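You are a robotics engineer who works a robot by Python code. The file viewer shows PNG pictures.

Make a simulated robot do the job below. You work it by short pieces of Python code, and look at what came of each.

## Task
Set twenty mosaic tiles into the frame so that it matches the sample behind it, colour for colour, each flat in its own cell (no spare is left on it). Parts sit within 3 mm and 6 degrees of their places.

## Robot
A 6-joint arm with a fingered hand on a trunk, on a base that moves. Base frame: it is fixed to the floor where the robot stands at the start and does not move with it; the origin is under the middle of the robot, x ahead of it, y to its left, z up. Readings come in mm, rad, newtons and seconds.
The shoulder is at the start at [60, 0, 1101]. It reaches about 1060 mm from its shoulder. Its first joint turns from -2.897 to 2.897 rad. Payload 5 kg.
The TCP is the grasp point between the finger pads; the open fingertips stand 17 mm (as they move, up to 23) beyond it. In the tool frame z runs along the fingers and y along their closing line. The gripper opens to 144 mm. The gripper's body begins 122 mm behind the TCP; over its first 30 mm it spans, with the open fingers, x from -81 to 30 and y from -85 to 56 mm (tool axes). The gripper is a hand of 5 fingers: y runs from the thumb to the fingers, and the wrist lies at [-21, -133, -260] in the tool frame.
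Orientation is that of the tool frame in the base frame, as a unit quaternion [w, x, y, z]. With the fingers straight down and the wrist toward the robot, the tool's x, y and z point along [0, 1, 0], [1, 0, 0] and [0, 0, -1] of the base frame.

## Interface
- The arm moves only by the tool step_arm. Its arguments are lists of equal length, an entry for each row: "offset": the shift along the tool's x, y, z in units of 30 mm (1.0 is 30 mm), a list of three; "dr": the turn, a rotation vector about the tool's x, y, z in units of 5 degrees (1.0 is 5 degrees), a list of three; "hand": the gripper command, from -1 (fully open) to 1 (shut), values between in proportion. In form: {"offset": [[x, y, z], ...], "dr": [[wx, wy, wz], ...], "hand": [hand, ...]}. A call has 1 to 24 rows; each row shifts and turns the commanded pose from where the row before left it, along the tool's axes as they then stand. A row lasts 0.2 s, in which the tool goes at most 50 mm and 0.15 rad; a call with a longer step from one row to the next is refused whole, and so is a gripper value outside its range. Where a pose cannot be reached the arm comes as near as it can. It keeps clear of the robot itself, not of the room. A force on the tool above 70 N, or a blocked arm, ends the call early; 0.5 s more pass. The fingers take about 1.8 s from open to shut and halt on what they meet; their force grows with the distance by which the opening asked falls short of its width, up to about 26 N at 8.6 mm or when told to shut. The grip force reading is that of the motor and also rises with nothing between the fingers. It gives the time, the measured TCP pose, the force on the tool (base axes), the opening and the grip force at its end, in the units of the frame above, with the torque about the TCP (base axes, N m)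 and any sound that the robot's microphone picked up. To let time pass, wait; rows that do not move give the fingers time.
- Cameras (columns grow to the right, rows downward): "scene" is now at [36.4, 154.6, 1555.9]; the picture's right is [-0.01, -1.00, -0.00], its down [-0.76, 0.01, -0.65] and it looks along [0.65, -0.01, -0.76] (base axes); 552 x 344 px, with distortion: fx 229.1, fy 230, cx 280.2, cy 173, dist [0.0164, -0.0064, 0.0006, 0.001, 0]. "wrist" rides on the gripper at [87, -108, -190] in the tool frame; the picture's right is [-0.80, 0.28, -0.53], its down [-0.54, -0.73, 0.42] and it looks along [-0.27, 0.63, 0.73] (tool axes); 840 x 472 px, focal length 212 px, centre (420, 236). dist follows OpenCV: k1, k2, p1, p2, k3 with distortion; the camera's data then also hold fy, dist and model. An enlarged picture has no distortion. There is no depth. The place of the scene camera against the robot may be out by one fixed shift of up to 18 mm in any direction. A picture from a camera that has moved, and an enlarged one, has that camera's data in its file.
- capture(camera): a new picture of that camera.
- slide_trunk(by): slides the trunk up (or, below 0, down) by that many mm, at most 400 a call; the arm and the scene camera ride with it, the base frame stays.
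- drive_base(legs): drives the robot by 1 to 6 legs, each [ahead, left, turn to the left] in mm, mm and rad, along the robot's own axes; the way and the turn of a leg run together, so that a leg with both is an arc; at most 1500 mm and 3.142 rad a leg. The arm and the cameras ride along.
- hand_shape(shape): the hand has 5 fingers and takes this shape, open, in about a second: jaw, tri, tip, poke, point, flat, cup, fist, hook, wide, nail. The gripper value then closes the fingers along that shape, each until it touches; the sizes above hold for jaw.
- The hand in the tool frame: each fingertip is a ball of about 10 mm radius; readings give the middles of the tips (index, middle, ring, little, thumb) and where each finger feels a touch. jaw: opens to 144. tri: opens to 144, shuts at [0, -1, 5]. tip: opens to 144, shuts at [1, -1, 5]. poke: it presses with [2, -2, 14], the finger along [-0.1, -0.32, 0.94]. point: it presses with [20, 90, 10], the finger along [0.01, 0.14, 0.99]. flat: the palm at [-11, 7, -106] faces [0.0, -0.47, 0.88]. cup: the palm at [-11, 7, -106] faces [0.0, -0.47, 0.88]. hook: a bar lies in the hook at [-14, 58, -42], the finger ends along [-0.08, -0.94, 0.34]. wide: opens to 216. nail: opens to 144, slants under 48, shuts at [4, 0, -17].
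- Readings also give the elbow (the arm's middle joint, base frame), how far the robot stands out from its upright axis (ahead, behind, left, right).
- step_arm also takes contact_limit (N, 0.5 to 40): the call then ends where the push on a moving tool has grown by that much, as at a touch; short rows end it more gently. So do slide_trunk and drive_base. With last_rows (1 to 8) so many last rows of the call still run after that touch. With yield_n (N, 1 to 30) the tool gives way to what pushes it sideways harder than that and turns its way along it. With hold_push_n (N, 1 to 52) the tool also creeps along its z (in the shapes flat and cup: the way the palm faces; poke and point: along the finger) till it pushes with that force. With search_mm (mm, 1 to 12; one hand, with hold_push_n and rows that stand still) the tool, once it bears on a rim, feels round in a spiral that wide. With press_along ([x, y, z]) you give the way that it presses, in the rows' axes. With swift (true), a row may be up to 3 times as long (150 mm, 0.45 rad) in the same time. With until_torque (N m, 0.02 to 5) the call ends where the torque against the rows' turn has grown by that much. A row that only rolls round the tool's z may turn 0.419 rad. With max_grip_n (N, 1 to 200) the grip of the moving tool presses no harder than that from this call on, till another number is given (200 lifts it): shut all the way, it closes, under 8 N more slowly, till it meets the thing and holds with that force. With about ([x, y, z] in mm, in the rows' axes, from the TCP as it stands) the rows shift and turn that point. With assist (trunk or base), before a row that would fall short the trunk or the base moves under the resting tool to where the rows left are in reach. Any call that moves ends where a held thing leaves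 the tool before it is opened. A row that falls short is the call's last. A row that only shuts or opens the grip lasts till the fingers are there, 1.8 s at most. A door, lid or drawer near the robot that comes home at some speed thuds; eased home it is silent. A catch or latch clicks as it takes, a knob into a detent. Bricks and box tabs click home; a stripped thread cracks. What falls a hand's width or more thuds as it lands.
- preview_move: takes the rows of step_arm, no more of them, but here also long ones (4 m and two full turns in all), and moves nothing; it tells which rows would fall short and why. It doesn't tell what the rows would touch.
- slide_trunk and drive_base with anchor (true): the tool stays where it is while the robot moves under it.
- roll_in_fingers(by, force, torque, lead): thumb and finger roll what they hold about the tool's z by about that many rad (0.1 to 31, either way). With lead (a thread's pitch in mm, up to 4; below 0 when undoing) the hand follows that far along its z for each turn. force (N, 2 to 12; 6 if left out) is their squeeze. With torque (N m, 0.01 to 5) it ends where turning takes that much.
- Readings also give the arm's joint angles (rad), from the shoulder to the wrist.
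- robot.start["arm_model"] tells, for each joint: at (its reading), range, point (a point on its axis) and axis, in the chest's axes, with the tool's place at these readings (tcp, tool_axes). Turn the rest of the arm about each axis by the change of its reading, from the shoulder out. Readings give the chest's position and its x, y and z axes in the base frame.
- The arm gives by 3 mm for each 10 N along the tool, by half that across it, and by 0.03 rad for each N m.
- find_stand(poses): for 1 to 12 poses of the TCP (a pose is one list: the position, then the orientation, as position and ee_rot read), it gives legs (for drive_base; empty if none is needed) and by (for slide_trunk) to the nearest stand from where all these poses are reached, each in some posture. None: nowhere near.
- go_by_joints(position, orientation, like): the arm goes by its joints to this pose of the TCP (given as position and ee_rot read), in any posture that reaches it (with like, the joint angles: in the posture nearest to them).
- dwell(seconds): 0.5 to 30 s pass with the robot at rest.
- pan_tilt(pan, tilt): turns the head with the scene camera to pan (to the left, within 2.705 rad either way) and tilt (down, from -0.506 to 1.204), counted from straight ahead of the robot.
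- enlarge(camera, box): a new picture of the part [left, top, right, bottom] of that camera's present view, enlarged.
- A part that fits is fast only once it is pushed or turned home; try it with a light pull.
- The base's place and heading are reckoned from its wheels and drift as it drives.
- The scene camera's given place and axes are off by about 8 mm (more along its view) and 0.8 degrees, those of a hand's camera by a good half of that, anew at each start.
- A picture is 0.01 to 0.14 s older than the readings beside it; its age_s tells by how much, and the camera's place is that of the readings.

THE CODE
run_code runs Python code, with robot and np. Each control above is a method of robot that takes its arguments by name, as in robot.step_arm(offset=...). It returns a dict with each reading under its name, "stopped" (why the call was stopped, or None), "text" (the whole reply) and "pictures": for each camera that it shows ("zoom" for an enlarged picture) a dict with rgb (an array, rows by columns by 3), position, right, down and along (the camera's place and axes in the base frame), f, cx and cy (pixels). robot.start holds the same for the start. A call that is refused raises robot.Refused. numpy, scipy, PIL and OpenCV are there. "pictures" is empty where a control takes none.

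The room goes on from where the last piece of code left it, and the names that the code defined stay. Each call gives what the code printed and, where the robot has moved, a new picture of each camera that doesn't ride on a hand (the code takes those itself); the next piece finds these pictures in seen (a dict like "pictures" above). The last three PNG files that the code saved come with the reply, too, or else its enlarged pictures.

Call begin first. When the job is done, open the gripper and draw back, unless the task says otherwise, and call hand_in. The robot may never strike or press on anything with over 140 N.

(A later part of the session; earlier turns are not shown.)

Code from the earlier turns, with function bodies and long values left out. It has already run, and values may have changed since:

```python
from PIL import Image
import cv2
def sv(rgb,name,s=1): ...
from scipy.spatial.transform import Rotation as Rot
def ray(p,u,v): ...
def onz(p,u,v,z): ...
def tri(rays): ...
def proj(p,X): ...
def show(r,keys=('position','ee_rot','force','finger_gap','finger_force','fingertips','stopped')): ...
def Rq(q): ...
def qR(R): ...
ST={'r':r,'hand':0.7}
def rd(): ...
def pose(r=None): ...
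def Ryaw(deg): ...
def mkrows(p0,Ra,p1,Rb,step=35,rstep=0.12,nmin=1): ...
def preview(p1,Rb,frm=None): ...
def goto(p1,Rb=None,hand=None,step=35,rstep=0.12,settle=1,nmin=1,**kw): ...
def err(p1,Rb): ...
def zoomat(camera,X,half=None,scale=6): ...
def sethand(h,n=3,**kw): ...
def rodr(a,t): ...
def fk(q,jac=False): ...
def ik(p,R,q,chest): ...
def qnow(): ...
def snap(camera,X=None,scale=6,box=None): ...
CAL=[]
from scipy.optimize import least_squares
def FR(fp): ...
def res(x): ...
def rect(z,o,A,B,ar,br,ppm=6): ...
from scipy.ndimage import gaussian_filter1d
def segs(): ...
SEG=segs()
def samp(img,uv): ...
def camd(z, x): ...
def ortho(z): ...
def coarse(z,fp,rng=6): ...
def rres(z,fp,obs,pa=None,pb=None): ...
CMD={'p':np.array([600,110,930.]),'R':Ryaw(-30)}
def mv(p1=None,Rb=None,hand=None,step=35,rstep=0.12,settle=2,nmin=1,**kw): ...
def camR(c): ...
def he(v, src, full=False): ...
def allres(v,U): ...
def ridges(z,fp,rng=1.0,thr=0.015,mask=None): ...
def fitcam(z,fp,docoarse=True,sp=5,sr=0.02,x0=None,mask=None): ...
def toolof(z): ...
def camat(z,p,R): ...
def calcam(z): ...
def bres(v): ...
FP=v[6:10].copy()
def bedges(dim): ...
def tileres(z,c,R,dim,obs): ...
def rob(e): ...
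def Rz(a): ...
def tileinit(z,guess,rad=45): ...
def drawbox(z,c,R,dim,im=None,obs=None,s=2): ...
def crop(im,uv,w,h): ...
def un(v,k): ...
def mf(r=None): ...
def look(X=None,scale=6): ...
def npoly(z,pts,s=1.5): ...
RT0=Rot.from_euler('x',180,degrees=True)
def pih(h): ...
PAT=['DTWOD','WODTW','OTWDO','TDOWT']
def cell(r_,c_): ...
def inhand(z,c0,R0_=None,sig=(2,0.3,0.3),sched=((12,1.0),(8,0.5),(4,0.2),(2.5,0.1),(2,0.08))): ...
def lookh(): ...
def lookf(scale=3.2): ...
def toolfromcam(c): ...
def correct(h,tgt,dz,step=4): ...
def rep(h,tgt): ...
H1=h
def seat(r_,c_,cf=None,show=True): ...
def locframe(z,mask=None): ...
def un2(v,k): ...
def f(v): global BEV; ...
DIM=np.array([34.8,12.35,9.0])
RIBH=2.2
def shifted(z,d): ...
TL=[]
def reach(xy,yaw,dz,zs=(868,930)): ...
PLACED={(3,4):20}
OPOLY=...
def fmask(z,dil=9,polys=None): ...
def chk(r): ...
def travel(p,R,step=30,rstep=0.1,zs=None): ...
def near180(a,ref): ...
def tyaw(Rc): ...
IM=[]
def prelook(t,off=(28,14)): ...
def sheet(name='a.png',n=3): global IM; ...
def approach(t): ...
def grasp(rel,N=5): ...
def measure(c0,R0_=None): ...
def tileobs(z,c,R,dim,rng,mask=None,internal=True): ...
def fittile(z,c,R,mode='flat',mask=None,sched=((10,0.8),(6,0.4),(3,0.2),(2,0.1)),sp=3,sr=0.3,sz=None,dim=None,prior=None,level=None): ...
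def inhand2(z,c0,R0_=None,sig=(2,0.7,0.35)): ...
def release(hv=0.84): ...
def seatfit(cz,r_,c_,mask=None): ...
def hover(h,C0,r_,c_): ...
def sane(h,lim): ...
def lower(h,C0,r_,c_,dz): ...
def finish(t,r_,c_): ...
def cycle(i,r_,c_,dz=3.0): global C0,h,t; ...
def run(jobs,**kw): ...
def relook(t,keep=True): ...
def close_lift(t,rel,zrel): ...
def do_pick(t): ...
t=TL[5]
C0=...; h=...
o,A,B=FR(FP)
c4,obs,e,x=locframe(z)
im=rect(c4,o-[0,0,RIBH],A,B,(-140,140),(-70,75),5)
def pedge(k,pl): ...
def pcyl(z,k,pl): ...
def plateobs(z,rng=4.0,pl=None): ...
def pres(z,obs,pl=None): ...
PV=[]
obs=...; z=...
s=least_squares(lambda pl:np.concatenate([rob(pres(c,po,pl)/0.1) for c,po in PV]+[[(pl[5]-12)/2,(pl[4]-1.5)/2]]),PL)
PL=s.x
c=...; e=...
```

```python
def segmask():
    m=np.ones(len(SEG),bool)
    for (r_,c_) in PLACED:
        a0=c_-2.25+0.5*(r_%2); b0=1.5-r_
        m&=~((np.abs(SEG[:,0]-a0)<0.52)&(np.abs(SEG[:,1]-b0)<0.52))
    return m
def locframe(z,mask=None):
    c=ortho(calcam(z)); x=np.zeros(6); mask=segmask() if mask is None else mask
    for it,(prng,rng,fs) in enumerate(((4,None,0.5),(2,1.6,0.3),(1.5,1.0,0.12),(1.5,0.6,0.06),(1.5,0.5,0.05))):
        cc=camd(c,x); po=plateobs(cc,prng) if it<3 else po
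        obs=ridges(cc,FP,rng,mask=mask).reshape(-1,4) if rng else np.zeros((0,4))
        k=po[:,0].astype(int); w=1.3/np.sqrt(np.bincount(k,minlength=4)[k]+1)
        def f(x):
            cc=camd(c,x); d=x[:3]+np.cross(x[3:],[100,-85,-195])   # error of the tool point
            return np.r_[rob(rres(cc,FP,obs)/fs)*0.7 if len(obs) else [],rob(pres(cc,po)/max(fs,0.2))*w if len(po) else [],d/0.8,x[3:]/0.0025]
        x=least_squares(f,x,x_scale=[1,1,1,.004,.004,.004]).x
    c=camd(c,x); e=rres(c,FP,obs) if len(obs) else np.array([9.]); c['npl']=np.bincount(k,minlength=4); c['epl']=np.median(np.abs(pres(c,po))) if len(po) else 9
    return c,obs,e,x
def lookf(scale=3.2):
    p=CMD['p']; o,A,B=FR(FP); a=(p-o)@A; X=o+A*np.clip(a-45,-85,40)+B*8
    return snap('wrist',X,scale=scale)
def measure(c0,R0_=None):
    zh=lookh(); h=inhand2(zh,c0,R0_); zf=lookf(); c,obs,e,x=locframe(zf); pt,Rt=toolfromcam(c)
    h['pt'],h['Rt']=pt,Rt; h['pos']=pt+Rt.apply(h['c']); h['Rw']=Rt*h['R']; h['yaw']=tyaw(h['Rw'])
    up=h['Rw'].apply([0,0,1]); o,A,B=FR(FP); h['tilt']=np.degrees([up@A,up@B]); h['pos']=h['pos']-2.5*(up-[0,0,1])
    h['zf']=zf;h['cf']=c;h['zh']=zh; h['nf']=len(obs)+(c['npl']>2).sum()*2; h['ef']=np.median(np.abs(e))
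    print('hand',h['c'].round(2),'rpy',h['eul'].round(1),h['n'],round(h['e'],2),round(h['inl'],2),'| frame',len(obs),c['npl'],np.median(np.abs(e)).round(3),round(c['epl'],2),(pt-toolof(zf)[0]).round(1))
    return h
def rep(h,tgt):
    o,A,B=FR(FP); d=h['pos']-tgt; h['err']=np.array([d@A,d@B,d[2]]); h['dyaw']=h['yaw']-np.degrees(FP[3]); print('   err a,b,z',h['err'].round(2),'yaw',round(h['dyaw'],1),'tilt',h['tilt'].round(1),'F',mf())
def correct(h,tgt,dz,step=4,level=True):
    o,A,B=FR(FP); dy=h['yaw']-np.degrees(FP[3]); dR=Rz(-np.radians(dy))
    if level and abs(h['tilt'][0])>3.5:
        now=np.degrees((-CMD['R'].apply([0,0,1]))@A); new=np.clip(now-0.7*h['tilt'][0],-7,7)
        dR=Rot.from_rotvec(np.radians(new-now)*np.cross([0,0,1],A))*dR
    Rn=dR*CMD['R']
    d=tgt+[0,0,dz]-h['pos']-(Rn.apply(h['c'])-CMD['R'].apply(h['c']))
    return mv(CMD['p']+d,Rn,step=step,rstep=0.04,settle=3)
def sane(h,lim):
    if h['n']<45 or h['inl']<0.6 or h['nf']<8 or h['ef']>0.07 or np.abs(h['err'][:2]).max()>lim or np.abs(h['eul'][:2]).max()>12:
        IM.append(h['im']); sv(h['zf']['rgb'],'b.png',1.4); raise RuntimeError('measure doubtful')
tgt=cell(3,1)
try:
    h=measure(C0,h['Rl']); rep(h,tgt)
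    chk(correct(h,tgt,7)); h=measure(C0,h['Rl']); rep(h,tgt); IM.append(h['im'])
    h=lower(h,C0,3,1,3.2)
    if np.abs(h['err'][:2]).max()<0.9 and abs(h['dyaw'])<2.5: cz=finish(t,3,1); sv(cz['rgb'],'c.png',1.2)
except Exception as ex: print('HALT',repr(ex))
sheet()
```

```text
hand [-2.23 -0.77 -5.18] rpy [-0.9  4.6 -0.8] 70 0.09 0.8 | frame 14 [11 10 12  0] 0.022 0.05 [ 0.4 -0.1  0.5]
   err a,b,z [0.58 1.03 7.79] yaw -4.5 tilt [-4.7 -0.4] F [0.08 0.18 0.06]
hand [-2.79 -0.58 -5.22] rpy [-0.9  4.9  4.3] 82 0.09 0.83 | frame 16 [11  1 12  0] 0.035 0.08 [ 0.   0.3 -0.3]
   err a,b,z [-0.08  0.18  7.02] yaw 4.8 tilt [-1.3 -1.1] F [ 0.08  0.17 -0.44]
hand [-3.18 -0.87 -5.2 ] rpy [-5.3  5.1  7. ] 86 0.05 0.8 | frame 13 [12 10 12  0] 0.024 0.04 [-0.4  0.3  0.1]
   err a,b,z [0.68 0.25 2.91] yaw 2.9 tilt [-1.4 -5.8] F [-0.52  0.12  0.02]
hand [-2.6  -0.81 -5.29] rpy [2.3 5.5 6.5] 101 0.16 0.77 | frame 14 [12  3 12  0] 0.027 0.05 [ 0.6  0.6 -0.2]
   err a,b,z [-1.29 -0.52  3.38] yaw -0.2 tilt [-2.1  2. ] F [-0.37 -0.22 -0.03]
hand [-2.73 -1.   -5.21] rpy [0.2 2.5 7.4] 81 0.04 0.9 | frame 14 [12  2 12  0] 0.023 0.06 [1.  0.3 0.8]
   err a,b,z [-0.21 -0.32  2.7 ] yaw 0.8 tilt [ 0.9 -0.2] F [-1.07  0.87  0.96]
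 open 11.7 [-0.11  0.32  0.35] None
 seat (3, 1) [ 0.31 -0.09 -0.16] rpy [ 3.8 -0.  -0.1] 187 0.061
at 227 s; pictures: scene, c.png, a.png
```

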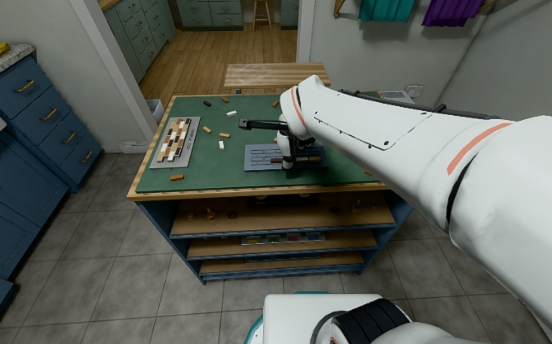

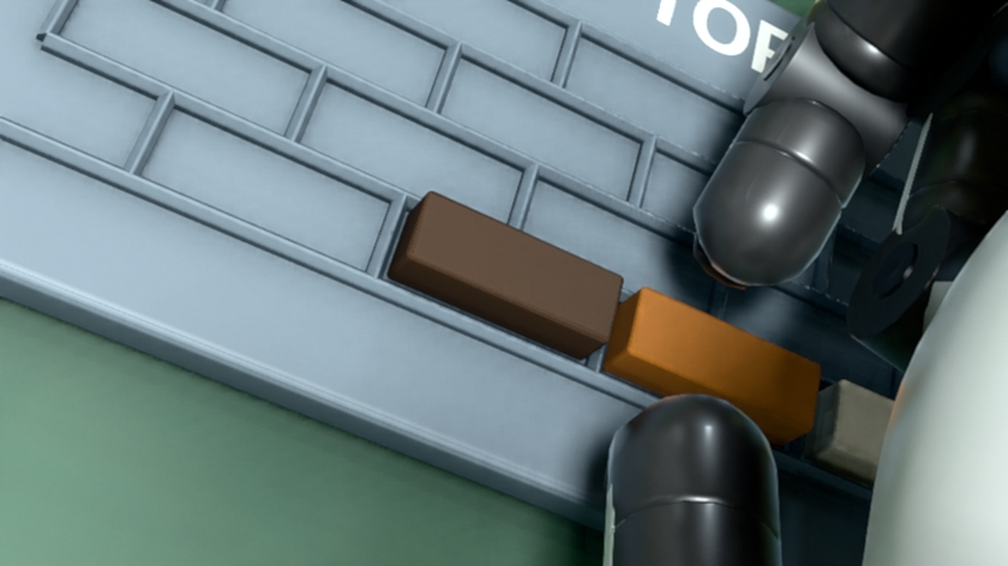

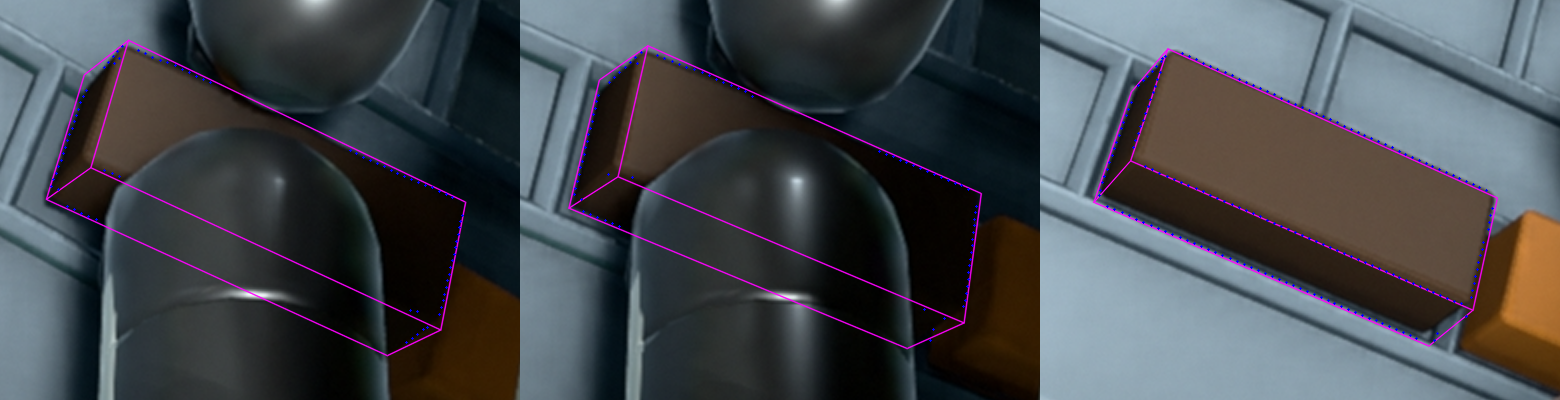

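```python
GRIP=np.array([-2.8,-0.6,-5.3])
t=TL[14]; t['yaw']=t['yaw']+180 if t['yaw']<0 else t['yaw']
t['yaw']=-74
try:
    h,C0=do_pick(t)
    p0=CMD['p'].copy(); p0[2]=885; R0_=CMD['R']
    for N in (5,9,14):
        for k,(dx,a) in enumerate(((0,0),(2,3),(0,-3),(-2,2))):
            r=mv(p0+[dx,0,dx],Rz(np.radians(a))*R0_,step=4,settle=3,max_grip_n=N); h=inhand2(lookh(),C0,h['Rl']); print(N,r['finger_gap'],r['finger_force'],r.get('touch')[0::4] if r.get('touch') else None,end=' '); pih(h)
        IM.append(h['im'])
except Exception as ex: print('HALT',repr(ex))
sheet()
```

```text
tile 14 W [585.8 334.7 877.5] -73.1 173 0.079 inl 0.95 tool-cmd [ 0.5 -0.4  2.2] rgb [194. 196. 177.]
 rel [-2.73  0.59  1.69] dyaw 0.3 tool z 878.32 cmd z 876.02 tile z 876.61 127 0.047 inl 0.94 F [ 0.36 -0.08 -0.04]
 rel [-2.46 -0.22 -2.79] dyaw 0.8 tool z 873.99 cmd z 869.29 tile z 876.76 134 0.119 inl 0.72 F [-0.05  0.19 -0.38]
 rel [-2.71 -1.79 -7.26] dyaw 0.2 tool z 869.3 cmd z 866.7 tile z 876.55 142 0.094 inl 0.8 F [0.41 0.12 0.07]
 rel [-2.78 -0.66 -5.69] dyaw 0.1 tool z 870.67 cmd z 868.66 tile z 876.35 139 0.071 inl 0.74 F [-0.16  0.23  0.29]
 grip 4.1 4.9 [[0.1, 4.2, -7.9], None, None, None, [-0.4, -7.2, -8.4]] [-0.09 -0.31  1.05]
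in hand [-2.64 -1.27 -5.74] rpy [-0.9 -0.   5.6] 97 0.099 0.74
 held 4.1 4.4 [[0.2, 5.8, -7.0], None, None, None, [-2.2, -7.1, -6.7]]
5 4.1 4.8 [[-0.5, 4.9, -7.6], [-2.5, -7.6, -6.6]] in hand [-2.62 -1.33 -5.75] rpy [-1.   1.6  4.6] 95 0.076 0.94
5 4.1 5.3 [[0.4, 4.8, -6.5], [-1.6, -7.7, -6.6]] in hand [-2.63 -1.32 -5.75] rpy [-1.1  1.4  4.7] 93 0.088 0.97
5 4.1 5.3 [[0.4, 4.7, -7.0], [-2.4, -7.1, -7.3]] in hand [-2.64 -1.33 -5.75] rpy [-0.8  1.5  4.7] 91 0.082 0.96
5 4.1 5.3 [[-0.3, 4.4, -7.6], [-2.3, -7.6, -6.8]] in hand [-2.62 -1.32 -5.75] rpy [-0.9  1.8  4.6] 96 0.084 0.96
9 3.5 9.2 [[0.6, 5.3, -7.0], [-0.4, -6.7, -5.5]] in hand [-2.01 -1.72 -5.61] rpy [-1.8  7.1  0.3] 88 0.13 0.76
9 3.7 9.5 [[-1.0, 4.6, -6.5], [0.0, -7.4, -5.9]] in hand [-2.05 -1.81 -5.59] rpy [-1.3  7.8  0.4] 92 0.144 0.74
9 3.5 9.2 [[-2.2, 5.6, -7.3], [-0.4, -7.1, -6.9]] in hand [-2.59 -1.7  -5.68] rpy [0.4 9.3 4.1] 96 0.113 0.74
9 3.5 9.1 [[-1.4, 4.0, -6.8], [-0.7, -7.2, -7.0]] in hand [-2.67 -1.7  -5.71] rpy [ 0.1 10.   3.8] 97 0.107 0.71
14 1.9 14.0 [[-2.2, 5.2, -5.4], [-2.2, -7.0, -7.1]] in hand [-3.39 -1.51 -5.81] rpy [ 2.5  8.8 12.4] 88 0.11 0.68
14 1.9 13.9 [[-1.3, 4.8, -6.0], [-2.0, -6.7, -7.4]] in hand [-3.4  -1.47 -5.81] rpy [ 2.9  9.5 12.3] 87 0.106 0.76
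14 1.2 14.3 [[-2.2, 5.8, -6.5], [-1.4, -7.6, -6.3]] in hand [-3.27 -1.92 -5.7 ] rpy [ 3.  11.4 10.4] 95 0.13 0.76
14 1.2 13.7 [[-2.4, 5.4, -6.6], [-0.5, -7.2, -5.3]] in hand [-3.2  -2.06 -5.65] rpy [ 1.5 10.  10.5] 97 0.111 0.75
at 255 s; pictures: scene, a.png
```

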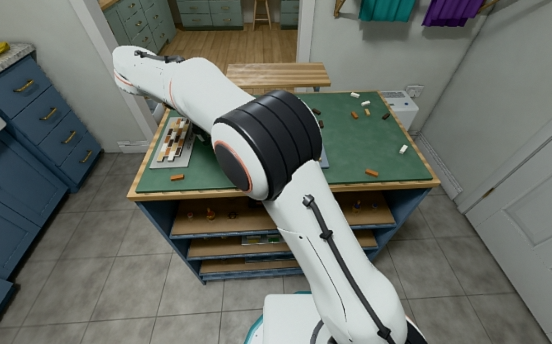

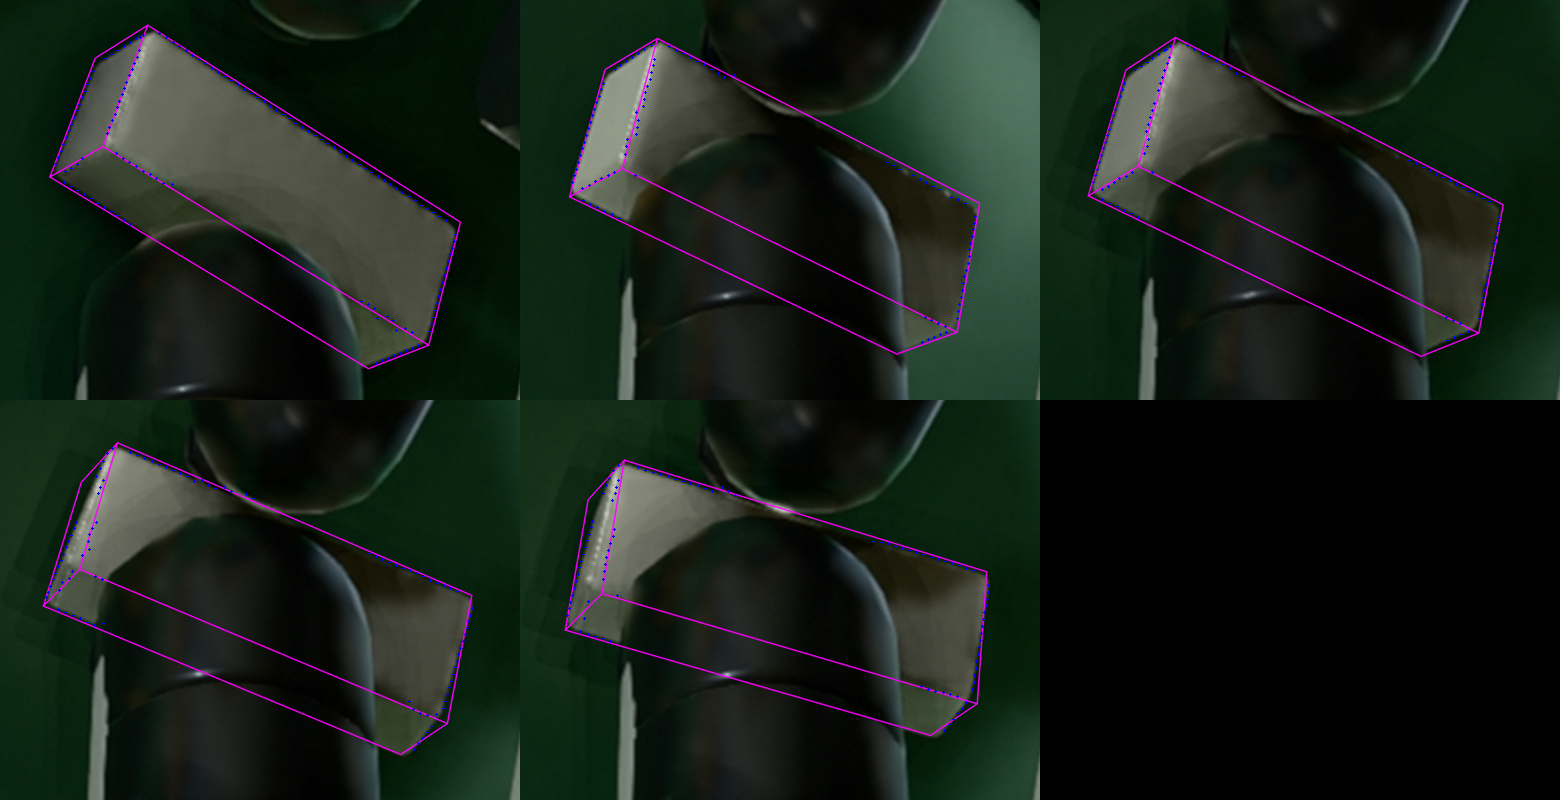

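```python
p0[2]=875.5
r=mv(p0,R0_,step=3,settle=2)
for N in (5,3,2):
    for k,(dx,a) in enumerate(((0,0),(2,3),(0,-3))):
        r=mv(p0+[dx,0,dx],Rz(np.radians(a))*R0_,step=4,settle=4,max_grip_n=N); h=inhand2(lookh(),C0,h['Rl']); print(N,r['finger_gap'],r['finger_force'],r.get('touch')[0::4] if r.get('touch') else None,end=' '); pih(h)
    IM.append(h['im'])
sheet()
```

```text
5 2.6 4.8 [[-1.5, 4.3, -6.9], [-1.0, -7.5, -5.8]] in hand [-3.09 -0.98 -5.81] rpy [2.6 5.  0. ] 72 0.082 0.82
5 2.6 5.3 [[-0.8, 4.3, -7.2], [-1.1, -7.9, -6.2]] in hand [-2.96 -0.75 -5.92] rpy [-0.3  4.   2.4] 77 0.121 0.79
5 2.7 4.9 [[-1.4, 3.5, -7.6], [-2.2, -8.4, -5.7]] in hand [-2.83 -0.82 -5.9 ] rpy [ 2.1  5.4 -0.5] 77 0.097 0.75
3 3.2 2.7 [[-2.0, 5.1, -6.6], [-1.6, -6.4, -6.7]] in hand [-2.81 -1.49 -5.76] rpy [ 2.7 10.5  5.6] 92 0.097 0.75
3 3.2 3.0 [[-2.7, 5.5, -6.2], [-0.7, -7.4, -6.0]] in hand [-2.84 -1.47 -5.76] rpy [2.4 9.7 6.1] 101 0.108 0.7
3 3.2 2.8 [[-1.8, 5.9, -6.4], [-0.4, -7.0, -6.4]] in hand [-2.82 -1.47 -5.76] rpy [2.7 9.7 6. ] 95 0.114 0.75
2 4.0 2.1 [[-2.2, 5.7, -6.8], [-2.0, -7.7, -7.1]] in hand [-3.19 -1.72 -5.74] rpy [-0.2 10.1  8.1] 103 0.077 0.74
2 4.0 1.2 [[-2.1, 4.6, -6.5], [-2.8, -8.6, -7.5]] in hand [-3.18 -1.72 -5.73] rpy [ 0.2 10.3  8. ] 94 0.083 0.77
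2 4.0 2.3 [[-1.6, 5.6, -6.2], [-1.9, -8.2, -6.1]] in hand [-3.18 -1.72 -5.74] rpy [-0.1 10.3  8. ] 100 0.089 0.76
at 267 s; pictures: scene, a.png
```

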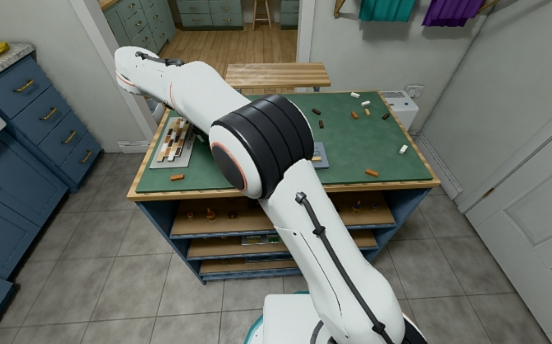

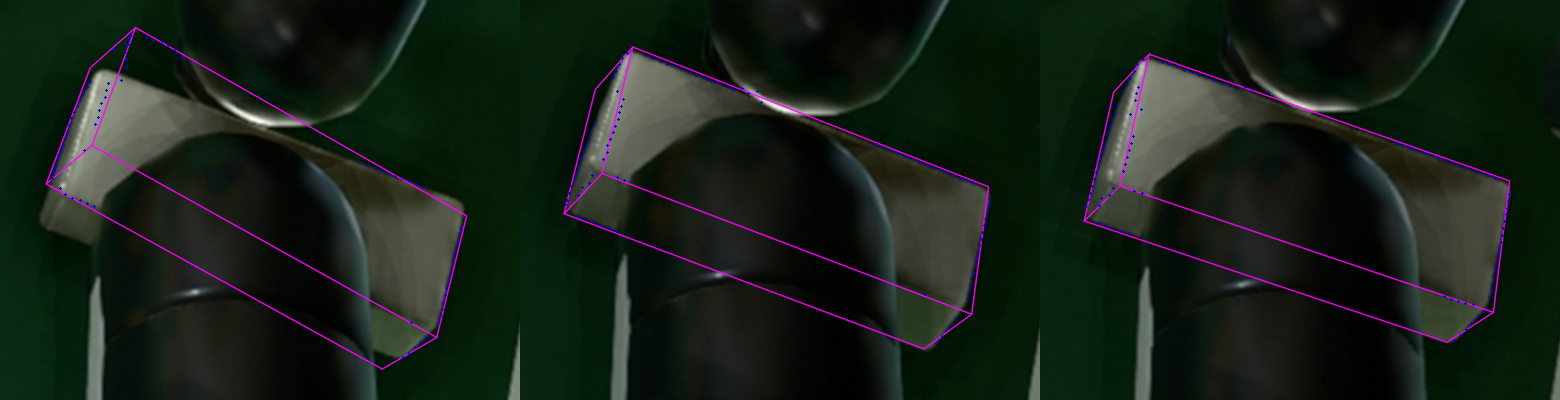

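```python
def inhand2(z,c0,R0_=None,sig=(2,0.7,0.35),wide=False):
    c=camat(z,np.zeros(3),RT0.inv()); m=fmask(z); res_=[]
    prior=(RT0.inv().apply(c0),np.array(sig,float))
    starts=[R0_ or Rot.identity()]+[Rot.from_euler('yz',[p_,y_],True) for p_,y_ in((2,4),(3,-3),(6,10))]
    for Rs in starts:
        cc,Rc,obs,e=fittile(c,prior[0],Rs,mask=m,sched=((12,1.0),(8,0.5)),prior=(prior[0],prior[1]*[1,2,1]))
        cc,Rc,obs,e=fittile(c,cc,Rc,mode='free',mask=m,sched=((9,0.7),(6,0.4),(4,0.2),(3,0.12),(3,0.1)),sr=0.07,prior=prior)
        o2=tileobs(c,cc,Rc,DIM,7,m); e2=tileres(c,cc,Rc,DIM,o2); sil=o2[:,3]==0
        res_.append((np.sum(np.abs(e2[sil])<0.3)+0.5*np.sum(np.abs(e2[~sil])<0.5),cc,Rc,obs,e))
    res_.sort(key=lambda r:-r[0]); top=[r for r in res_ if r[0]>=res_[0][0]-3]
    sc,cc,Rc,obs,e=res_[0]
    ys=[r[2].as_euler('xyz',True)[2] for r in top]
    im=crop(drawbox(c,cc,Rc,DIM,obs=obs),proj(c,cc)[0]*2,520,400)
    return dict(c=RT0.apply(cc),R=RT0*Rc,Rl=Rc,eul=Rc.as_euler('xyz',True),n=len(obs),e=np.median(np.abs(e)),inl=np.mean(np.abs(e)<0.25),im=im,sc=sc,spread=np.ptp(ys))
def pih(h): print('in hand',h['c'].round(2),'rpy',h['eul'].round(1),h['n'],round(h['e'],3),round(h['inl'],2),'score',h['sc'],'spread',round(h['spread'],1))
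GN=2.5
def close_lift(t,rel,zrel):
    r=sethand(1.0,n=3,max_grip_n=GN); r=sethand(1.0,n=3)
    for k in range(4):
        tc=r.get('touch')
        if tc and tc[0] and tc[4]: break
        r=sethand(1.0,n=4)
    print(' grip',r['finger_gap'],r['finger_force'],r.get('touch') and r.get('touch')[0::4],mf())
    r=mv(CMD['p']+[0,0,12],step=3,settle=0); r=mv(CMD['p']+[0,0,24],step=8,settle=3)
    C0=np.array([rel[0],-1.1,zrel]); h=inhand2(lookh(),C0); pih(h); IM.append(h['im']); print(' held',r['finger_gap'],r['finger_force'],r.get('touch') and r.get('touch')[0::4])
    t['used']=True
    if not r.get('touch') or r['finger_gap']<2.5: raise RuntimeError('not held')
    return h,C0
r=mv(p0-[0,0,5.5],R0_,step=1.5,settle=3); print(mf())
r=sethand(0.7); r=mv(CMD['p']+[0,0,15],step=5)
t['xy']=CMD['p'][:2]+R0_.apply([-2.8,-1,0])[:2]; t['yaw']=tyaw(R0_)+5; t['used']=False
try:
    h,C0=do_pick(t)
    p0=CMD['p'].copy(); p0[2]=880; R0_=CMD['R']
    for k,(dx,a) in enumerate(((0,0),(2,3),(0,-3),(8,6),(0,0))):
        r=mv(p0+[dx,0,dx],Rz(np.radians(a))*R0_,step=6,settle=3); h=inhand2(lookh(),C0,h['Rl']); print(r['finger_gap'],r['finger_force'],end=' '); pih(h)
    IM.append(h['im'])
except Exception as ex: print('HALT',repr(ex))
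sheet()
```

```text
[ 0.02 -0.13 -0.06]
tile 14 W [586.2 335.5 877.2] -69.8 163 0.059 inl 0.96 tool-cmd [-0.4 -1.2  1.3] rgb [182. 184. 166.]
 rel [-3.91 -1.09  2.45] dyaw 0.4 tool z 878.99 cmd z 876.91 tile z 876.56 120 0.075 inl 0.91 F [ 0.23  0.12 -0.15]
 rel [-2.47  0.75 -4.3 ] dyaw 1.0 tool z 872.24 cmd z 869.46 tile z 876.55 142 0.107 inl 0.77 F [ 0.14  0.43 -0.22]
 rel [-2.79 -0.71 -5.51] dyaw -0.1 tool z 871.01 cmd z 868.46 tile z 876.54 140 0.106 inl 0.79 F [ 0.05  0.02 -0.31]
 grip 4.5 2.1 [[-1.1, 4.0, -6.2], [-1.2, -8.1, -8.1]] [ 0.08 -0.23  0.71]
in hand [-2.99 -1.68 -5.44] rpy [-0.1 -0.3  3.3] 97 0.087 0.8 score 77.0 spread 0.0
 held 4.4 2.9 [[-1.6, 4.2, -7.3], [-2.0, -8.5, -6.2]]
4.4 2.5 in hand [-3.01 -1.6  -5.46] rpy [-0.8  1.5  2.8] 99 0.132 0.92 score 79.5 spread 0.0
4.4 2.6 in hand [-3.02 -1.62 -5.46] rpy [-1.1  1.5  2.7] 98 0.127 0.96 score 82.0 spread 0.0
4.4 2.9 in hand [-3.02 -1.61 -5.46] rpy [-1.6  1.7  2.9] 101 0.123 0.92 score 82.0 spread 0.0
4.4 2.1 in hand [-2.97 -1.64 -5.46] rpy [-0.9  1.6  2.9] 99 0.121 0.98 score 83.0 spread 0.0
4.4 2.2 in hand [-2.99 -1.64 -5.48] rpy [-1.3  2.1  2.7] 98 0.109 0.97 score 83.5 spread 0.1
at 290 s; pictures: scene, a.png
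```

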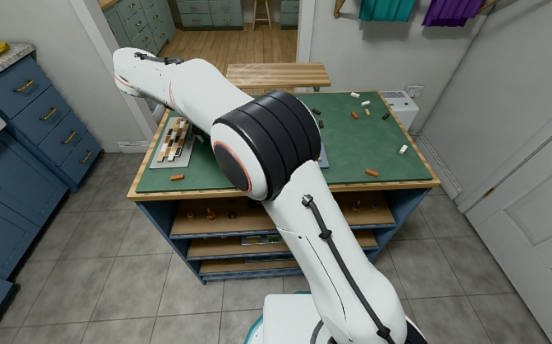

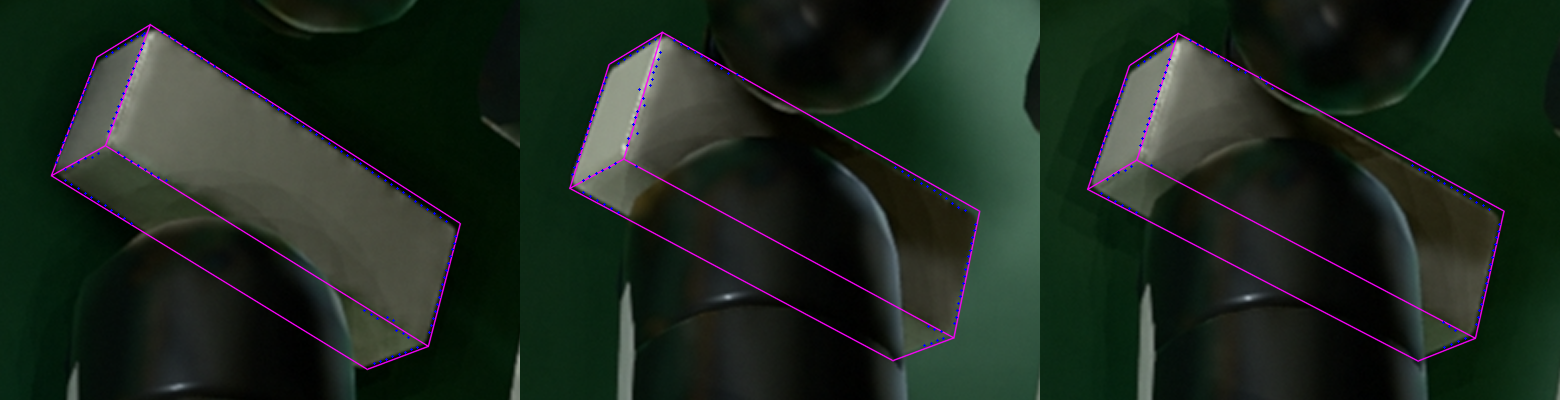

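```python
def measure(c0,R0_=None):
    zh=lookh(); h=inhand2(zh,c0,R0_); zf=lookf(); c,obs,e,x=locframe(zf); pt,Rt=toolfromcam(c)
    h['pt'],h['Rt']=pt,Rt; h['pos']=pt+Rt.apply(h['c']); h['Rw']=Rt*h['R']; h['yaw']=tyaw(h['Rw'])
    up=h['Rw'].apply([0,0,1]); o,A,B=FR(FP); h['tilt']=np.degrees([up@A,up@B]); h['pos']=h['pos']-2.0*(up-[0,0,1])
    h['zf']=zf;h['cf']=c;h['zh']=zh; h['nf']=len(obs)+(c['npl']>2).sum()*2; h['ef']=np.median(np.abs(e))
    print('hand',h['c'].round(2),'rpy',h['eul'].round(1),h['n'],round(h['inl'],2),h['sc'],round(h['spread'],1),'| frame',len(obs),c['npl'],np.median(np.abs(e)).round(3),round(c['epl'],2),(pt-toolof(zf)[0]).round(1))
    return h
def held():
    tc=ST['r'].get('touch')
    if not(tc and tc[0] and tc[4]): raise RuntimeError('tile not felt')
def hover(h,C0,r_,c_):
    tgt=cell(r_,c_)
    Rt=Ryaw(np.degrees(FP[3])-np.clip(h['eul'][2],-7,7)); pp=tgt-Rt.apply(h['c'])+[0,0,15]
    travel(pp,Rt,step=18,rstep=0.06,zs=920); held()
    h=measure(C0,h['Rl']); rep(h,tgt); sane(h,5)
    chk(correct(h,tgt,10.5)); h=measure(C0,h['Rl']); rep(h,tgt); sane(h,2.5)
    return h
def lower(h,C0,r_,c_,dz):
    tgt=cell(r_,c_)
    chk(correct(h,tgt,6,step=2)); h=measure(C0,h['Rl']); rep(h,tgt); sane(h,2)
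    for k in range(4):
        chk(correct(h,tgt,dz,step=1.5,level=False)); h=measure(C0,h['Rl']); rep(h,tgt); sane(h,2)
        if np.abs(h['err'][:2]).max()<0.55 and abs(h['dyaw'])<1.4 and h['err'][2]<dz+1.0: break
        if mf()[2]>1.0: print('contact',ST['r'].get('touch')); break
    IM.append(h['im']); return h
def finish(t,r_,c_):
    release(); PLACED[(r_,c_)]=t['id']
    r=mv(CMD['p']+[0,0,12],step=4,settle=0); r=mv(CMD['p']+[-5,-32,8],Ryaw(0),hand=0.7,step=15,settle=3)
    cz=seat(r_,c_); IM.append(seatfit(cz,r_,c_)); return cz
def place(r_,c_,dz=3.2):
    global h
    h=hover(h,C0,r_,c_); h=lower(h,C0,r_,c_,dz)
    if np.abs(h['err'][:2]).max()>0.9 or abs(h['dyaw'])>2.5: raise RuntimeError('not aligned')
    return finish(t,r_,c_)
def cycle(i,r_,c_,dz=3.2):
    global h,C0,t
    t=TL[i]; assert t['col']==PAT[r_][c_] and not t['used'] and (r_,c_) not in PLACED
    h,C0=do_pick(t); return place(r_,c_,dz)
try:
    cz=place(1,4); sv(cz['rgb'],'c.png',1.2)
except Exception as ex: print('HALT',repr(ex))
sheet()
```

```text
hand [-2.98 -1.73 -5.43] rpy [0.7 4.  1.9] 104 0.83 82.5 0.0 | frame 35 [15 14  0  0] 0.012 0.03 [-0.   0.1  0.8]
   err a,b,z [ 0.91  0.67 17.43] yaw -0.9 tilt [-4.   0.7] F [0.21 0.02 0.03]
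hand [-3.01 -1.57 -5.46] rpy [-1.2  3.8  3. ] 101 0.75 72.0 0.0 | frame 32 [15  2  0  0] 0.016 0.04 [0.3 0.3 1.2]
   err a,b,z [ 0.6   0.75 10.45] yaw 1.3 tilt [-1.  -1.4] F [ 0.16  0.18 -0.4 ]
hand [-3.03 -1.56 -5.48] rpy [-1.1  3.6  3. ] 102 0.75 71.0 0.0 | frame 31 [15 13  0  0] 0.016 0.04 [ 0.5 -0.2  0.9]
   err a,b,z [-0.78 -0.46  6.59] yaw 0.4 tilt [-0.9 -1.3] F [-0.09  0.28 -0.02]
hand [-3.08 -1.54 -5.45] rpy [-1.5  2.2  3.9] 103 0.74 68.5 0.0 | frame 29 [15 13  0  0] 0.016 0.05 [ 0.6 -0.7  0.5]
   err a,b,z [0.17 0.68 2.84] yaw 0.8 tilt [ 0.5 -1.7] F [-0.19  0.16  0.35]
hand [-3.12 -1.52 -5.45] rpy [-1.3  3.7  3.5] 100 0.76 78.5 0.0 | frame 31 [15 13  0  0] 0.014 0.07 [-0.8 -0.2  0.7]
   err a,b,z [ 0.1  -0.21  3.  ] yaw -0.6 tilt [-1.  -1.4] F [ 0.09  0.2  -0.06]
 open 11.4 [ 0.02 -0.03  0.08] None
 seat (1, 4) [ 0.03 -0.51  0.27] rpy [ 0.2 -0.3  0.2] 199 0.048
at 306 s; pictures: scene, c.png, a.png
```

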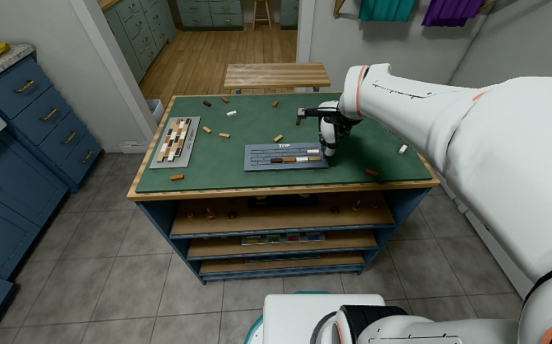

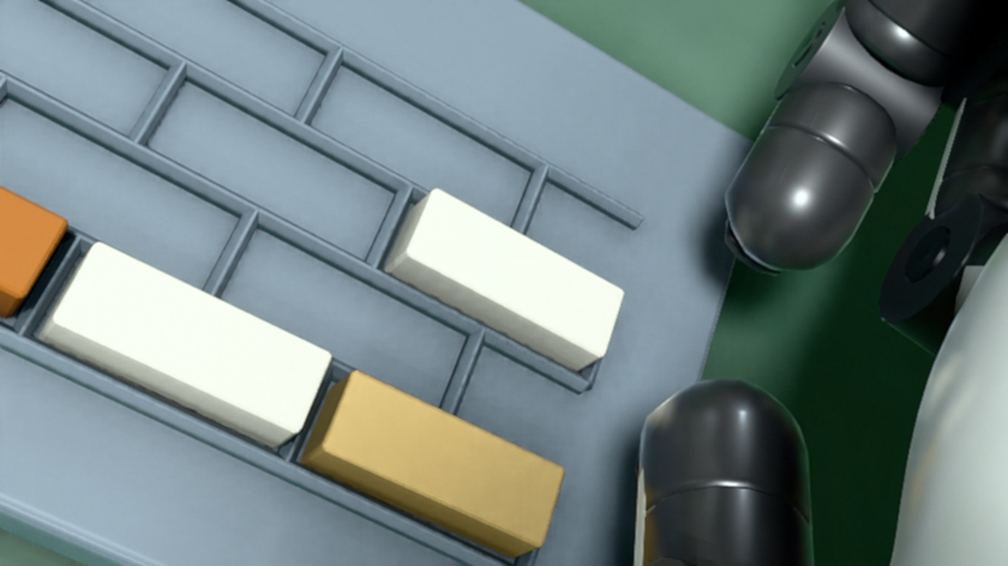

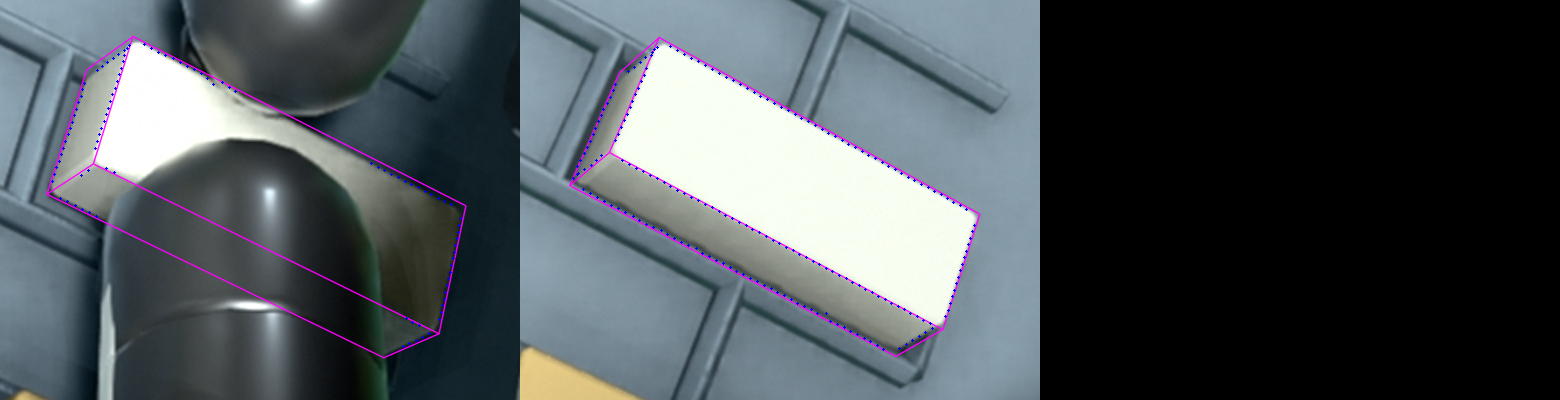

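```python
run([(11,2,4)],dz=4.2)
```

```text
===== (11, 2, 4)
tile 11 O [ 470.9 -119.5  876.2] -28.5 163 0.018 inl 0.96 tool-cmd [ 1.1 -0.3  1.4] rgb [185. 117.  44.]
 rel [-2.73 -1.89  1.81] dyaw 0.6 tool z 878.55 cmd z 876.83 tile z 876.73 117 0.039 inl 0.94 F [ 0.05  0.04 -0.24]
 rel [-2.6  -1.15 -5.17] dyaw 0.6 tool z 871.54 cmd z 869.92 tile z 876.7 132 0.081 inl 0.92 F [ 0.17  0.11 -0.32]
 grip 4.6 2.9 [[-0.4, 4.5, -8.1], [-1.1, -6.9, -8.5]] [0.7  0.17 2.03]
in hand [-2.15 -1.31 -5.11] rpy [1.7 7.7 4.3] 109 0.099 0.78 score 81.0 spread 0.0
 held 4.0 2.7 [[-1.3, 5.0, -6.8], [-3.4, -6.9, -6.8]]
hand [-2.23 -1.27 -5.03] rpy [1.3 7.9 4.3] 104 0.88 84.0 0.0 | frame 29 [19 16  0  0] 0.019 0.04 [-0.3 -0.2 -0. ]
   err a,b,z [ 0.81  0.69 16.28] yaw 0.0 tilt [-7.7  1.4] F [ 0.28  0.14 -0.45]
hand [-2.53 -1.22 -5.02] rpy [1.  6.3 5.4] 93 0.87 77.5 0.0 | frame 31 [18 17  0  0] 0.015 0.06 [-0.   0.   0.1]
   err a,b,z [0.58 0.13 9.92] yaw 1.2 tilt [-0.8  0.7] F [ 0.26  0.35 -0.21]
hand [-2.56 -1.21 -5.01] rpy [0.7 7.1 4.8] 100 0.78 77.5 0.0 | frame 30 [17 17  0  0] 0.013 0.05 [-0.5 -1.  -0. ]
   err a,b,z [-0.42  0.03  6.5 ] yaw -0.9 tilt [-1.6  0.5] F [ 0.16 -0.33 -0.14]
hand [-2.58 -1.19 -5.01] rpy [0.4 6.7 5. ] 97 0.78 76.5 0.0 | frame 29 [17 16  0  0] 0.014 0.1 [-0.  -0.4  0.5]
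   err a,b,z [-0.12  0.57  4.82] yaw 0.2 tilt [-1.3  0.3] F [-0.12 -0.18 -0.08]
hand [-2.59 -1.15 -5.03] rpy [-0.   6.9  5.1] 96 0.8 72.5 0.0 | frame 30 [17 17  0  0] 0.012 0.09 [0.1 0.1 0.1]
   err a,b,z [ 0.43 -0.05  4.4 ] yaw 0.3 tilt [-1.5 -0.1] F [-0.36 -0.46 -0.18]
 open 11.4 [ 0.02  0.04 -0.27] None
 seat (2, 4) [-0.12  0.2  -0.04] rpy [-3.   0.1  1.6] 153 0.089
at 331 s; pictures: scene, c.png
```

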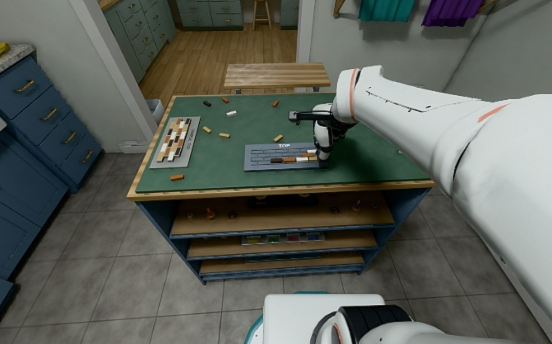

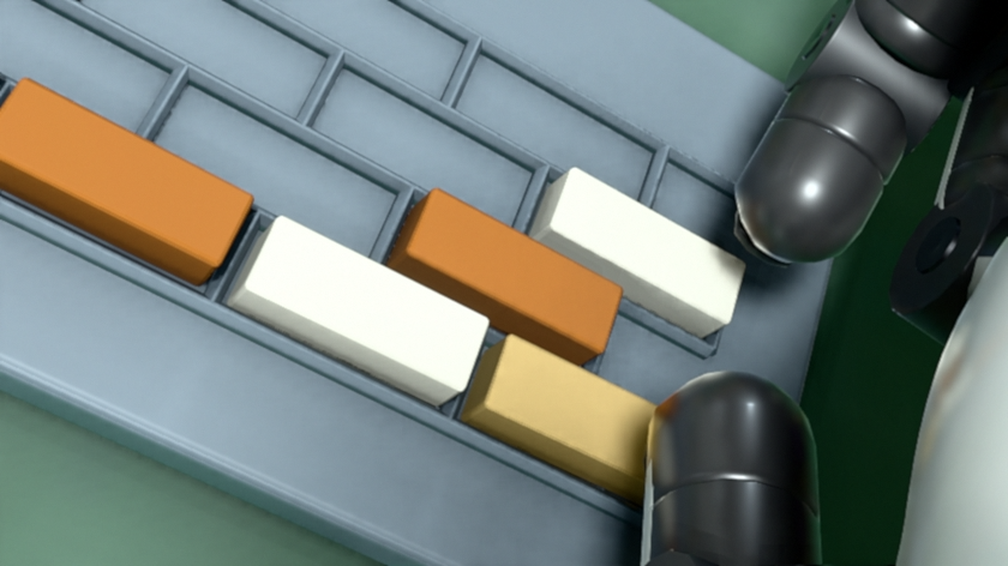

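```python
CORN=np.array([[a,b,c] for a in(-.5,.5) for b in(-.5,.5) for c in(-.5,.5)])
def occl(cz,r_,c_):
    o,A,B=FR(FP); m=np.zeros(cz['rgb'].shape[:2],np.uint8); me=cell(r_,c_); cam=cz['position']-me; R1=Rz(FP[3]+np.pi/2)
    for k in PLACED:
        if k==(r_,c_): continue
        d=cell(*k)-me
        if np.linalg.norm(d)>45: continue
        front=(d@B)*(cam@B)>0 if k[0]!=r_ else (d@A)*(cam@A)>0
        if front: cv2.fillConvexPoly(m,cv2.convexHull(np.round(proj(cz,cell(*k)+R1.apply(CORN*DIM))).astype(np.int32)),1)
    return cv2.dilate(m,np.ones((3,3)))
def seatfit(cz,r_,c_,mask=None):
    tgt=cell(r_,c_); R1=Rz(FP[3]+np.pi/2); o,A,B=FR(FP); mask=np.maximum(occl(cz,r_,c_),fmask(cz,polys=OPOLY))
    cc,Rc,obs,e=fittile(cz,tgt,R1,mode='free',sr=0.1,prior=(tgt,np.array([3,3,0.5])),mask=mask,sched=((6,0.5),(4,0.3),(3,0.15),(2.5,0.1)))
    d=cc-tgt; eu=(R1.inv()*Rc).as_euler('xyz',True)
    print(' seat',(r_,c_),np.round([d@A,d@B,d[2]],2),'rpy',eu.round(1),len(obs),np.median(np.abs(e)).round(3))
    return crop(drawbox(cz,cc,Rc,DIM,obs=obs),proj(cz,cc)[0]*2,520,400)
def run(jobs,**kw):
    try:
        for j in jobs: print('=====',j); cz=cycle(*j,**kw); sv(cz['rgb'],'c.png',1.2)
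    except Exception as ex: print('HALT',repr(ex))
    if IM: sheet(n=4); im=Image.open('a.png'); im.resize((1560,im.height*1560//im.width),Image.LANCZOS).save('a.png')
run([(3,0,4)])
```

```text
===== (3, 0, 4)
tile 3 D [699.9  -0.9 876.8] -88.7 179 0.037 inl 0.92 tool-cmd [ 2.3 -1.6  2.2] rgb [52. 35. 16.]
 rel [-2.88  0.99  1.1 ] dyaw 0.5 tool z 877.68 cmd z 876.03 tile z 876.59 130 0.055 inl 0.85 F [-0.03 -0.01 -0.07]
 rel [-2.31 -1.11 -4.77] dyaw 1.0 tool z 871.4 cmd z 869.92 tile z 876.17 127 0.093 inl 0.76 F [ 0.27 -0.16  0.02]
 grip 3.9 2.9 [[0.3, 4.4, -6.0], [-1.0, -7.2, -8.1]] [0.26 0.01 1.25]
in hand [-1.92 -2.18 -4.72] rpy [-1.9 -0.9  3.7] 94 0.075 0.9 score 77.5 spread 0.0
 held 3.4 2.5 [[0.0, 3.8, -6.9], [-2.3, -8.0, -6.8]]
hand [-2.   -2.11 -4.59] rpy [-0.4  2.4  3.4] 91 0.87 70.5 0.0 | frame 35 [14 11  0  0] 0.014 0.05 [-0.4  0.   0.2]
   err a,b,z [ 0.53  1.02 16.48] yaw -0.0 tilt [-2.5 -0.7] F [ 0.36 -0.19 -0.33]
hand [-2.03 -2.12 -4.62] rpy [-0.8  1.9  3.7] 88 0.76 71.5 0.0 | frame 33 [14 10  0  0] 0.014 0.04 [-0.   0.3  0.2]
   err a,b,z [ 0.51  0.03 10.58] yaw 0.2 tilt [-2.  -1.1] F [ 0.21 -0.02 -0.21]
hand [-1.77 -2.19 -4.76] rpy [-0.3  3.6  2.6] 87 0.87 69.5 0.0 | frame 33 [13 10  0  0] 0.01 0.05 [ 0.3  0.1 -0.3]
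   err a,b,z [-0.12  0.53  5.92] yaw -0.8 tilt [-3.7 -0.5] F [ 0.01 -0.25 -0.44]
hand [-2.11 -2.1  -4.6 ] rpy [-0.8  2.1  3.6] 93 0.73 73.5 0.0 | frame 32 [13 10  0  0] 0.01 0.03 [ 0.2 -0.2  1. ]
   err a,b,z [ 0.98 -0.15  3.73] yaw 0.7 tilt [-2.2 -1. ] F [0.21 0.11 0.08]
hand [-2.11 -2.1  -4.61] rpy [-0.5  0.8  4.4] 88 0.74 68.0 0.0 | frame 34 [13  9  0  0] 0.013 0.06 [ 0.6 -0.2 -0.2]
   err a,b,z [-0.52  0.27  3.67] yaw 0.9 tilt [-0.9 -0.8] F [-0.4  -0.13  0.76]
 open 12.6 [-0.41 -0.01  0.43] None
 seat (0, 4) [ 0.38  0.73 -0.55] rpy [-0.8 -0.5  0.1] 178 0.061
at 362 s; pictures: scene, c.png, a.png
```

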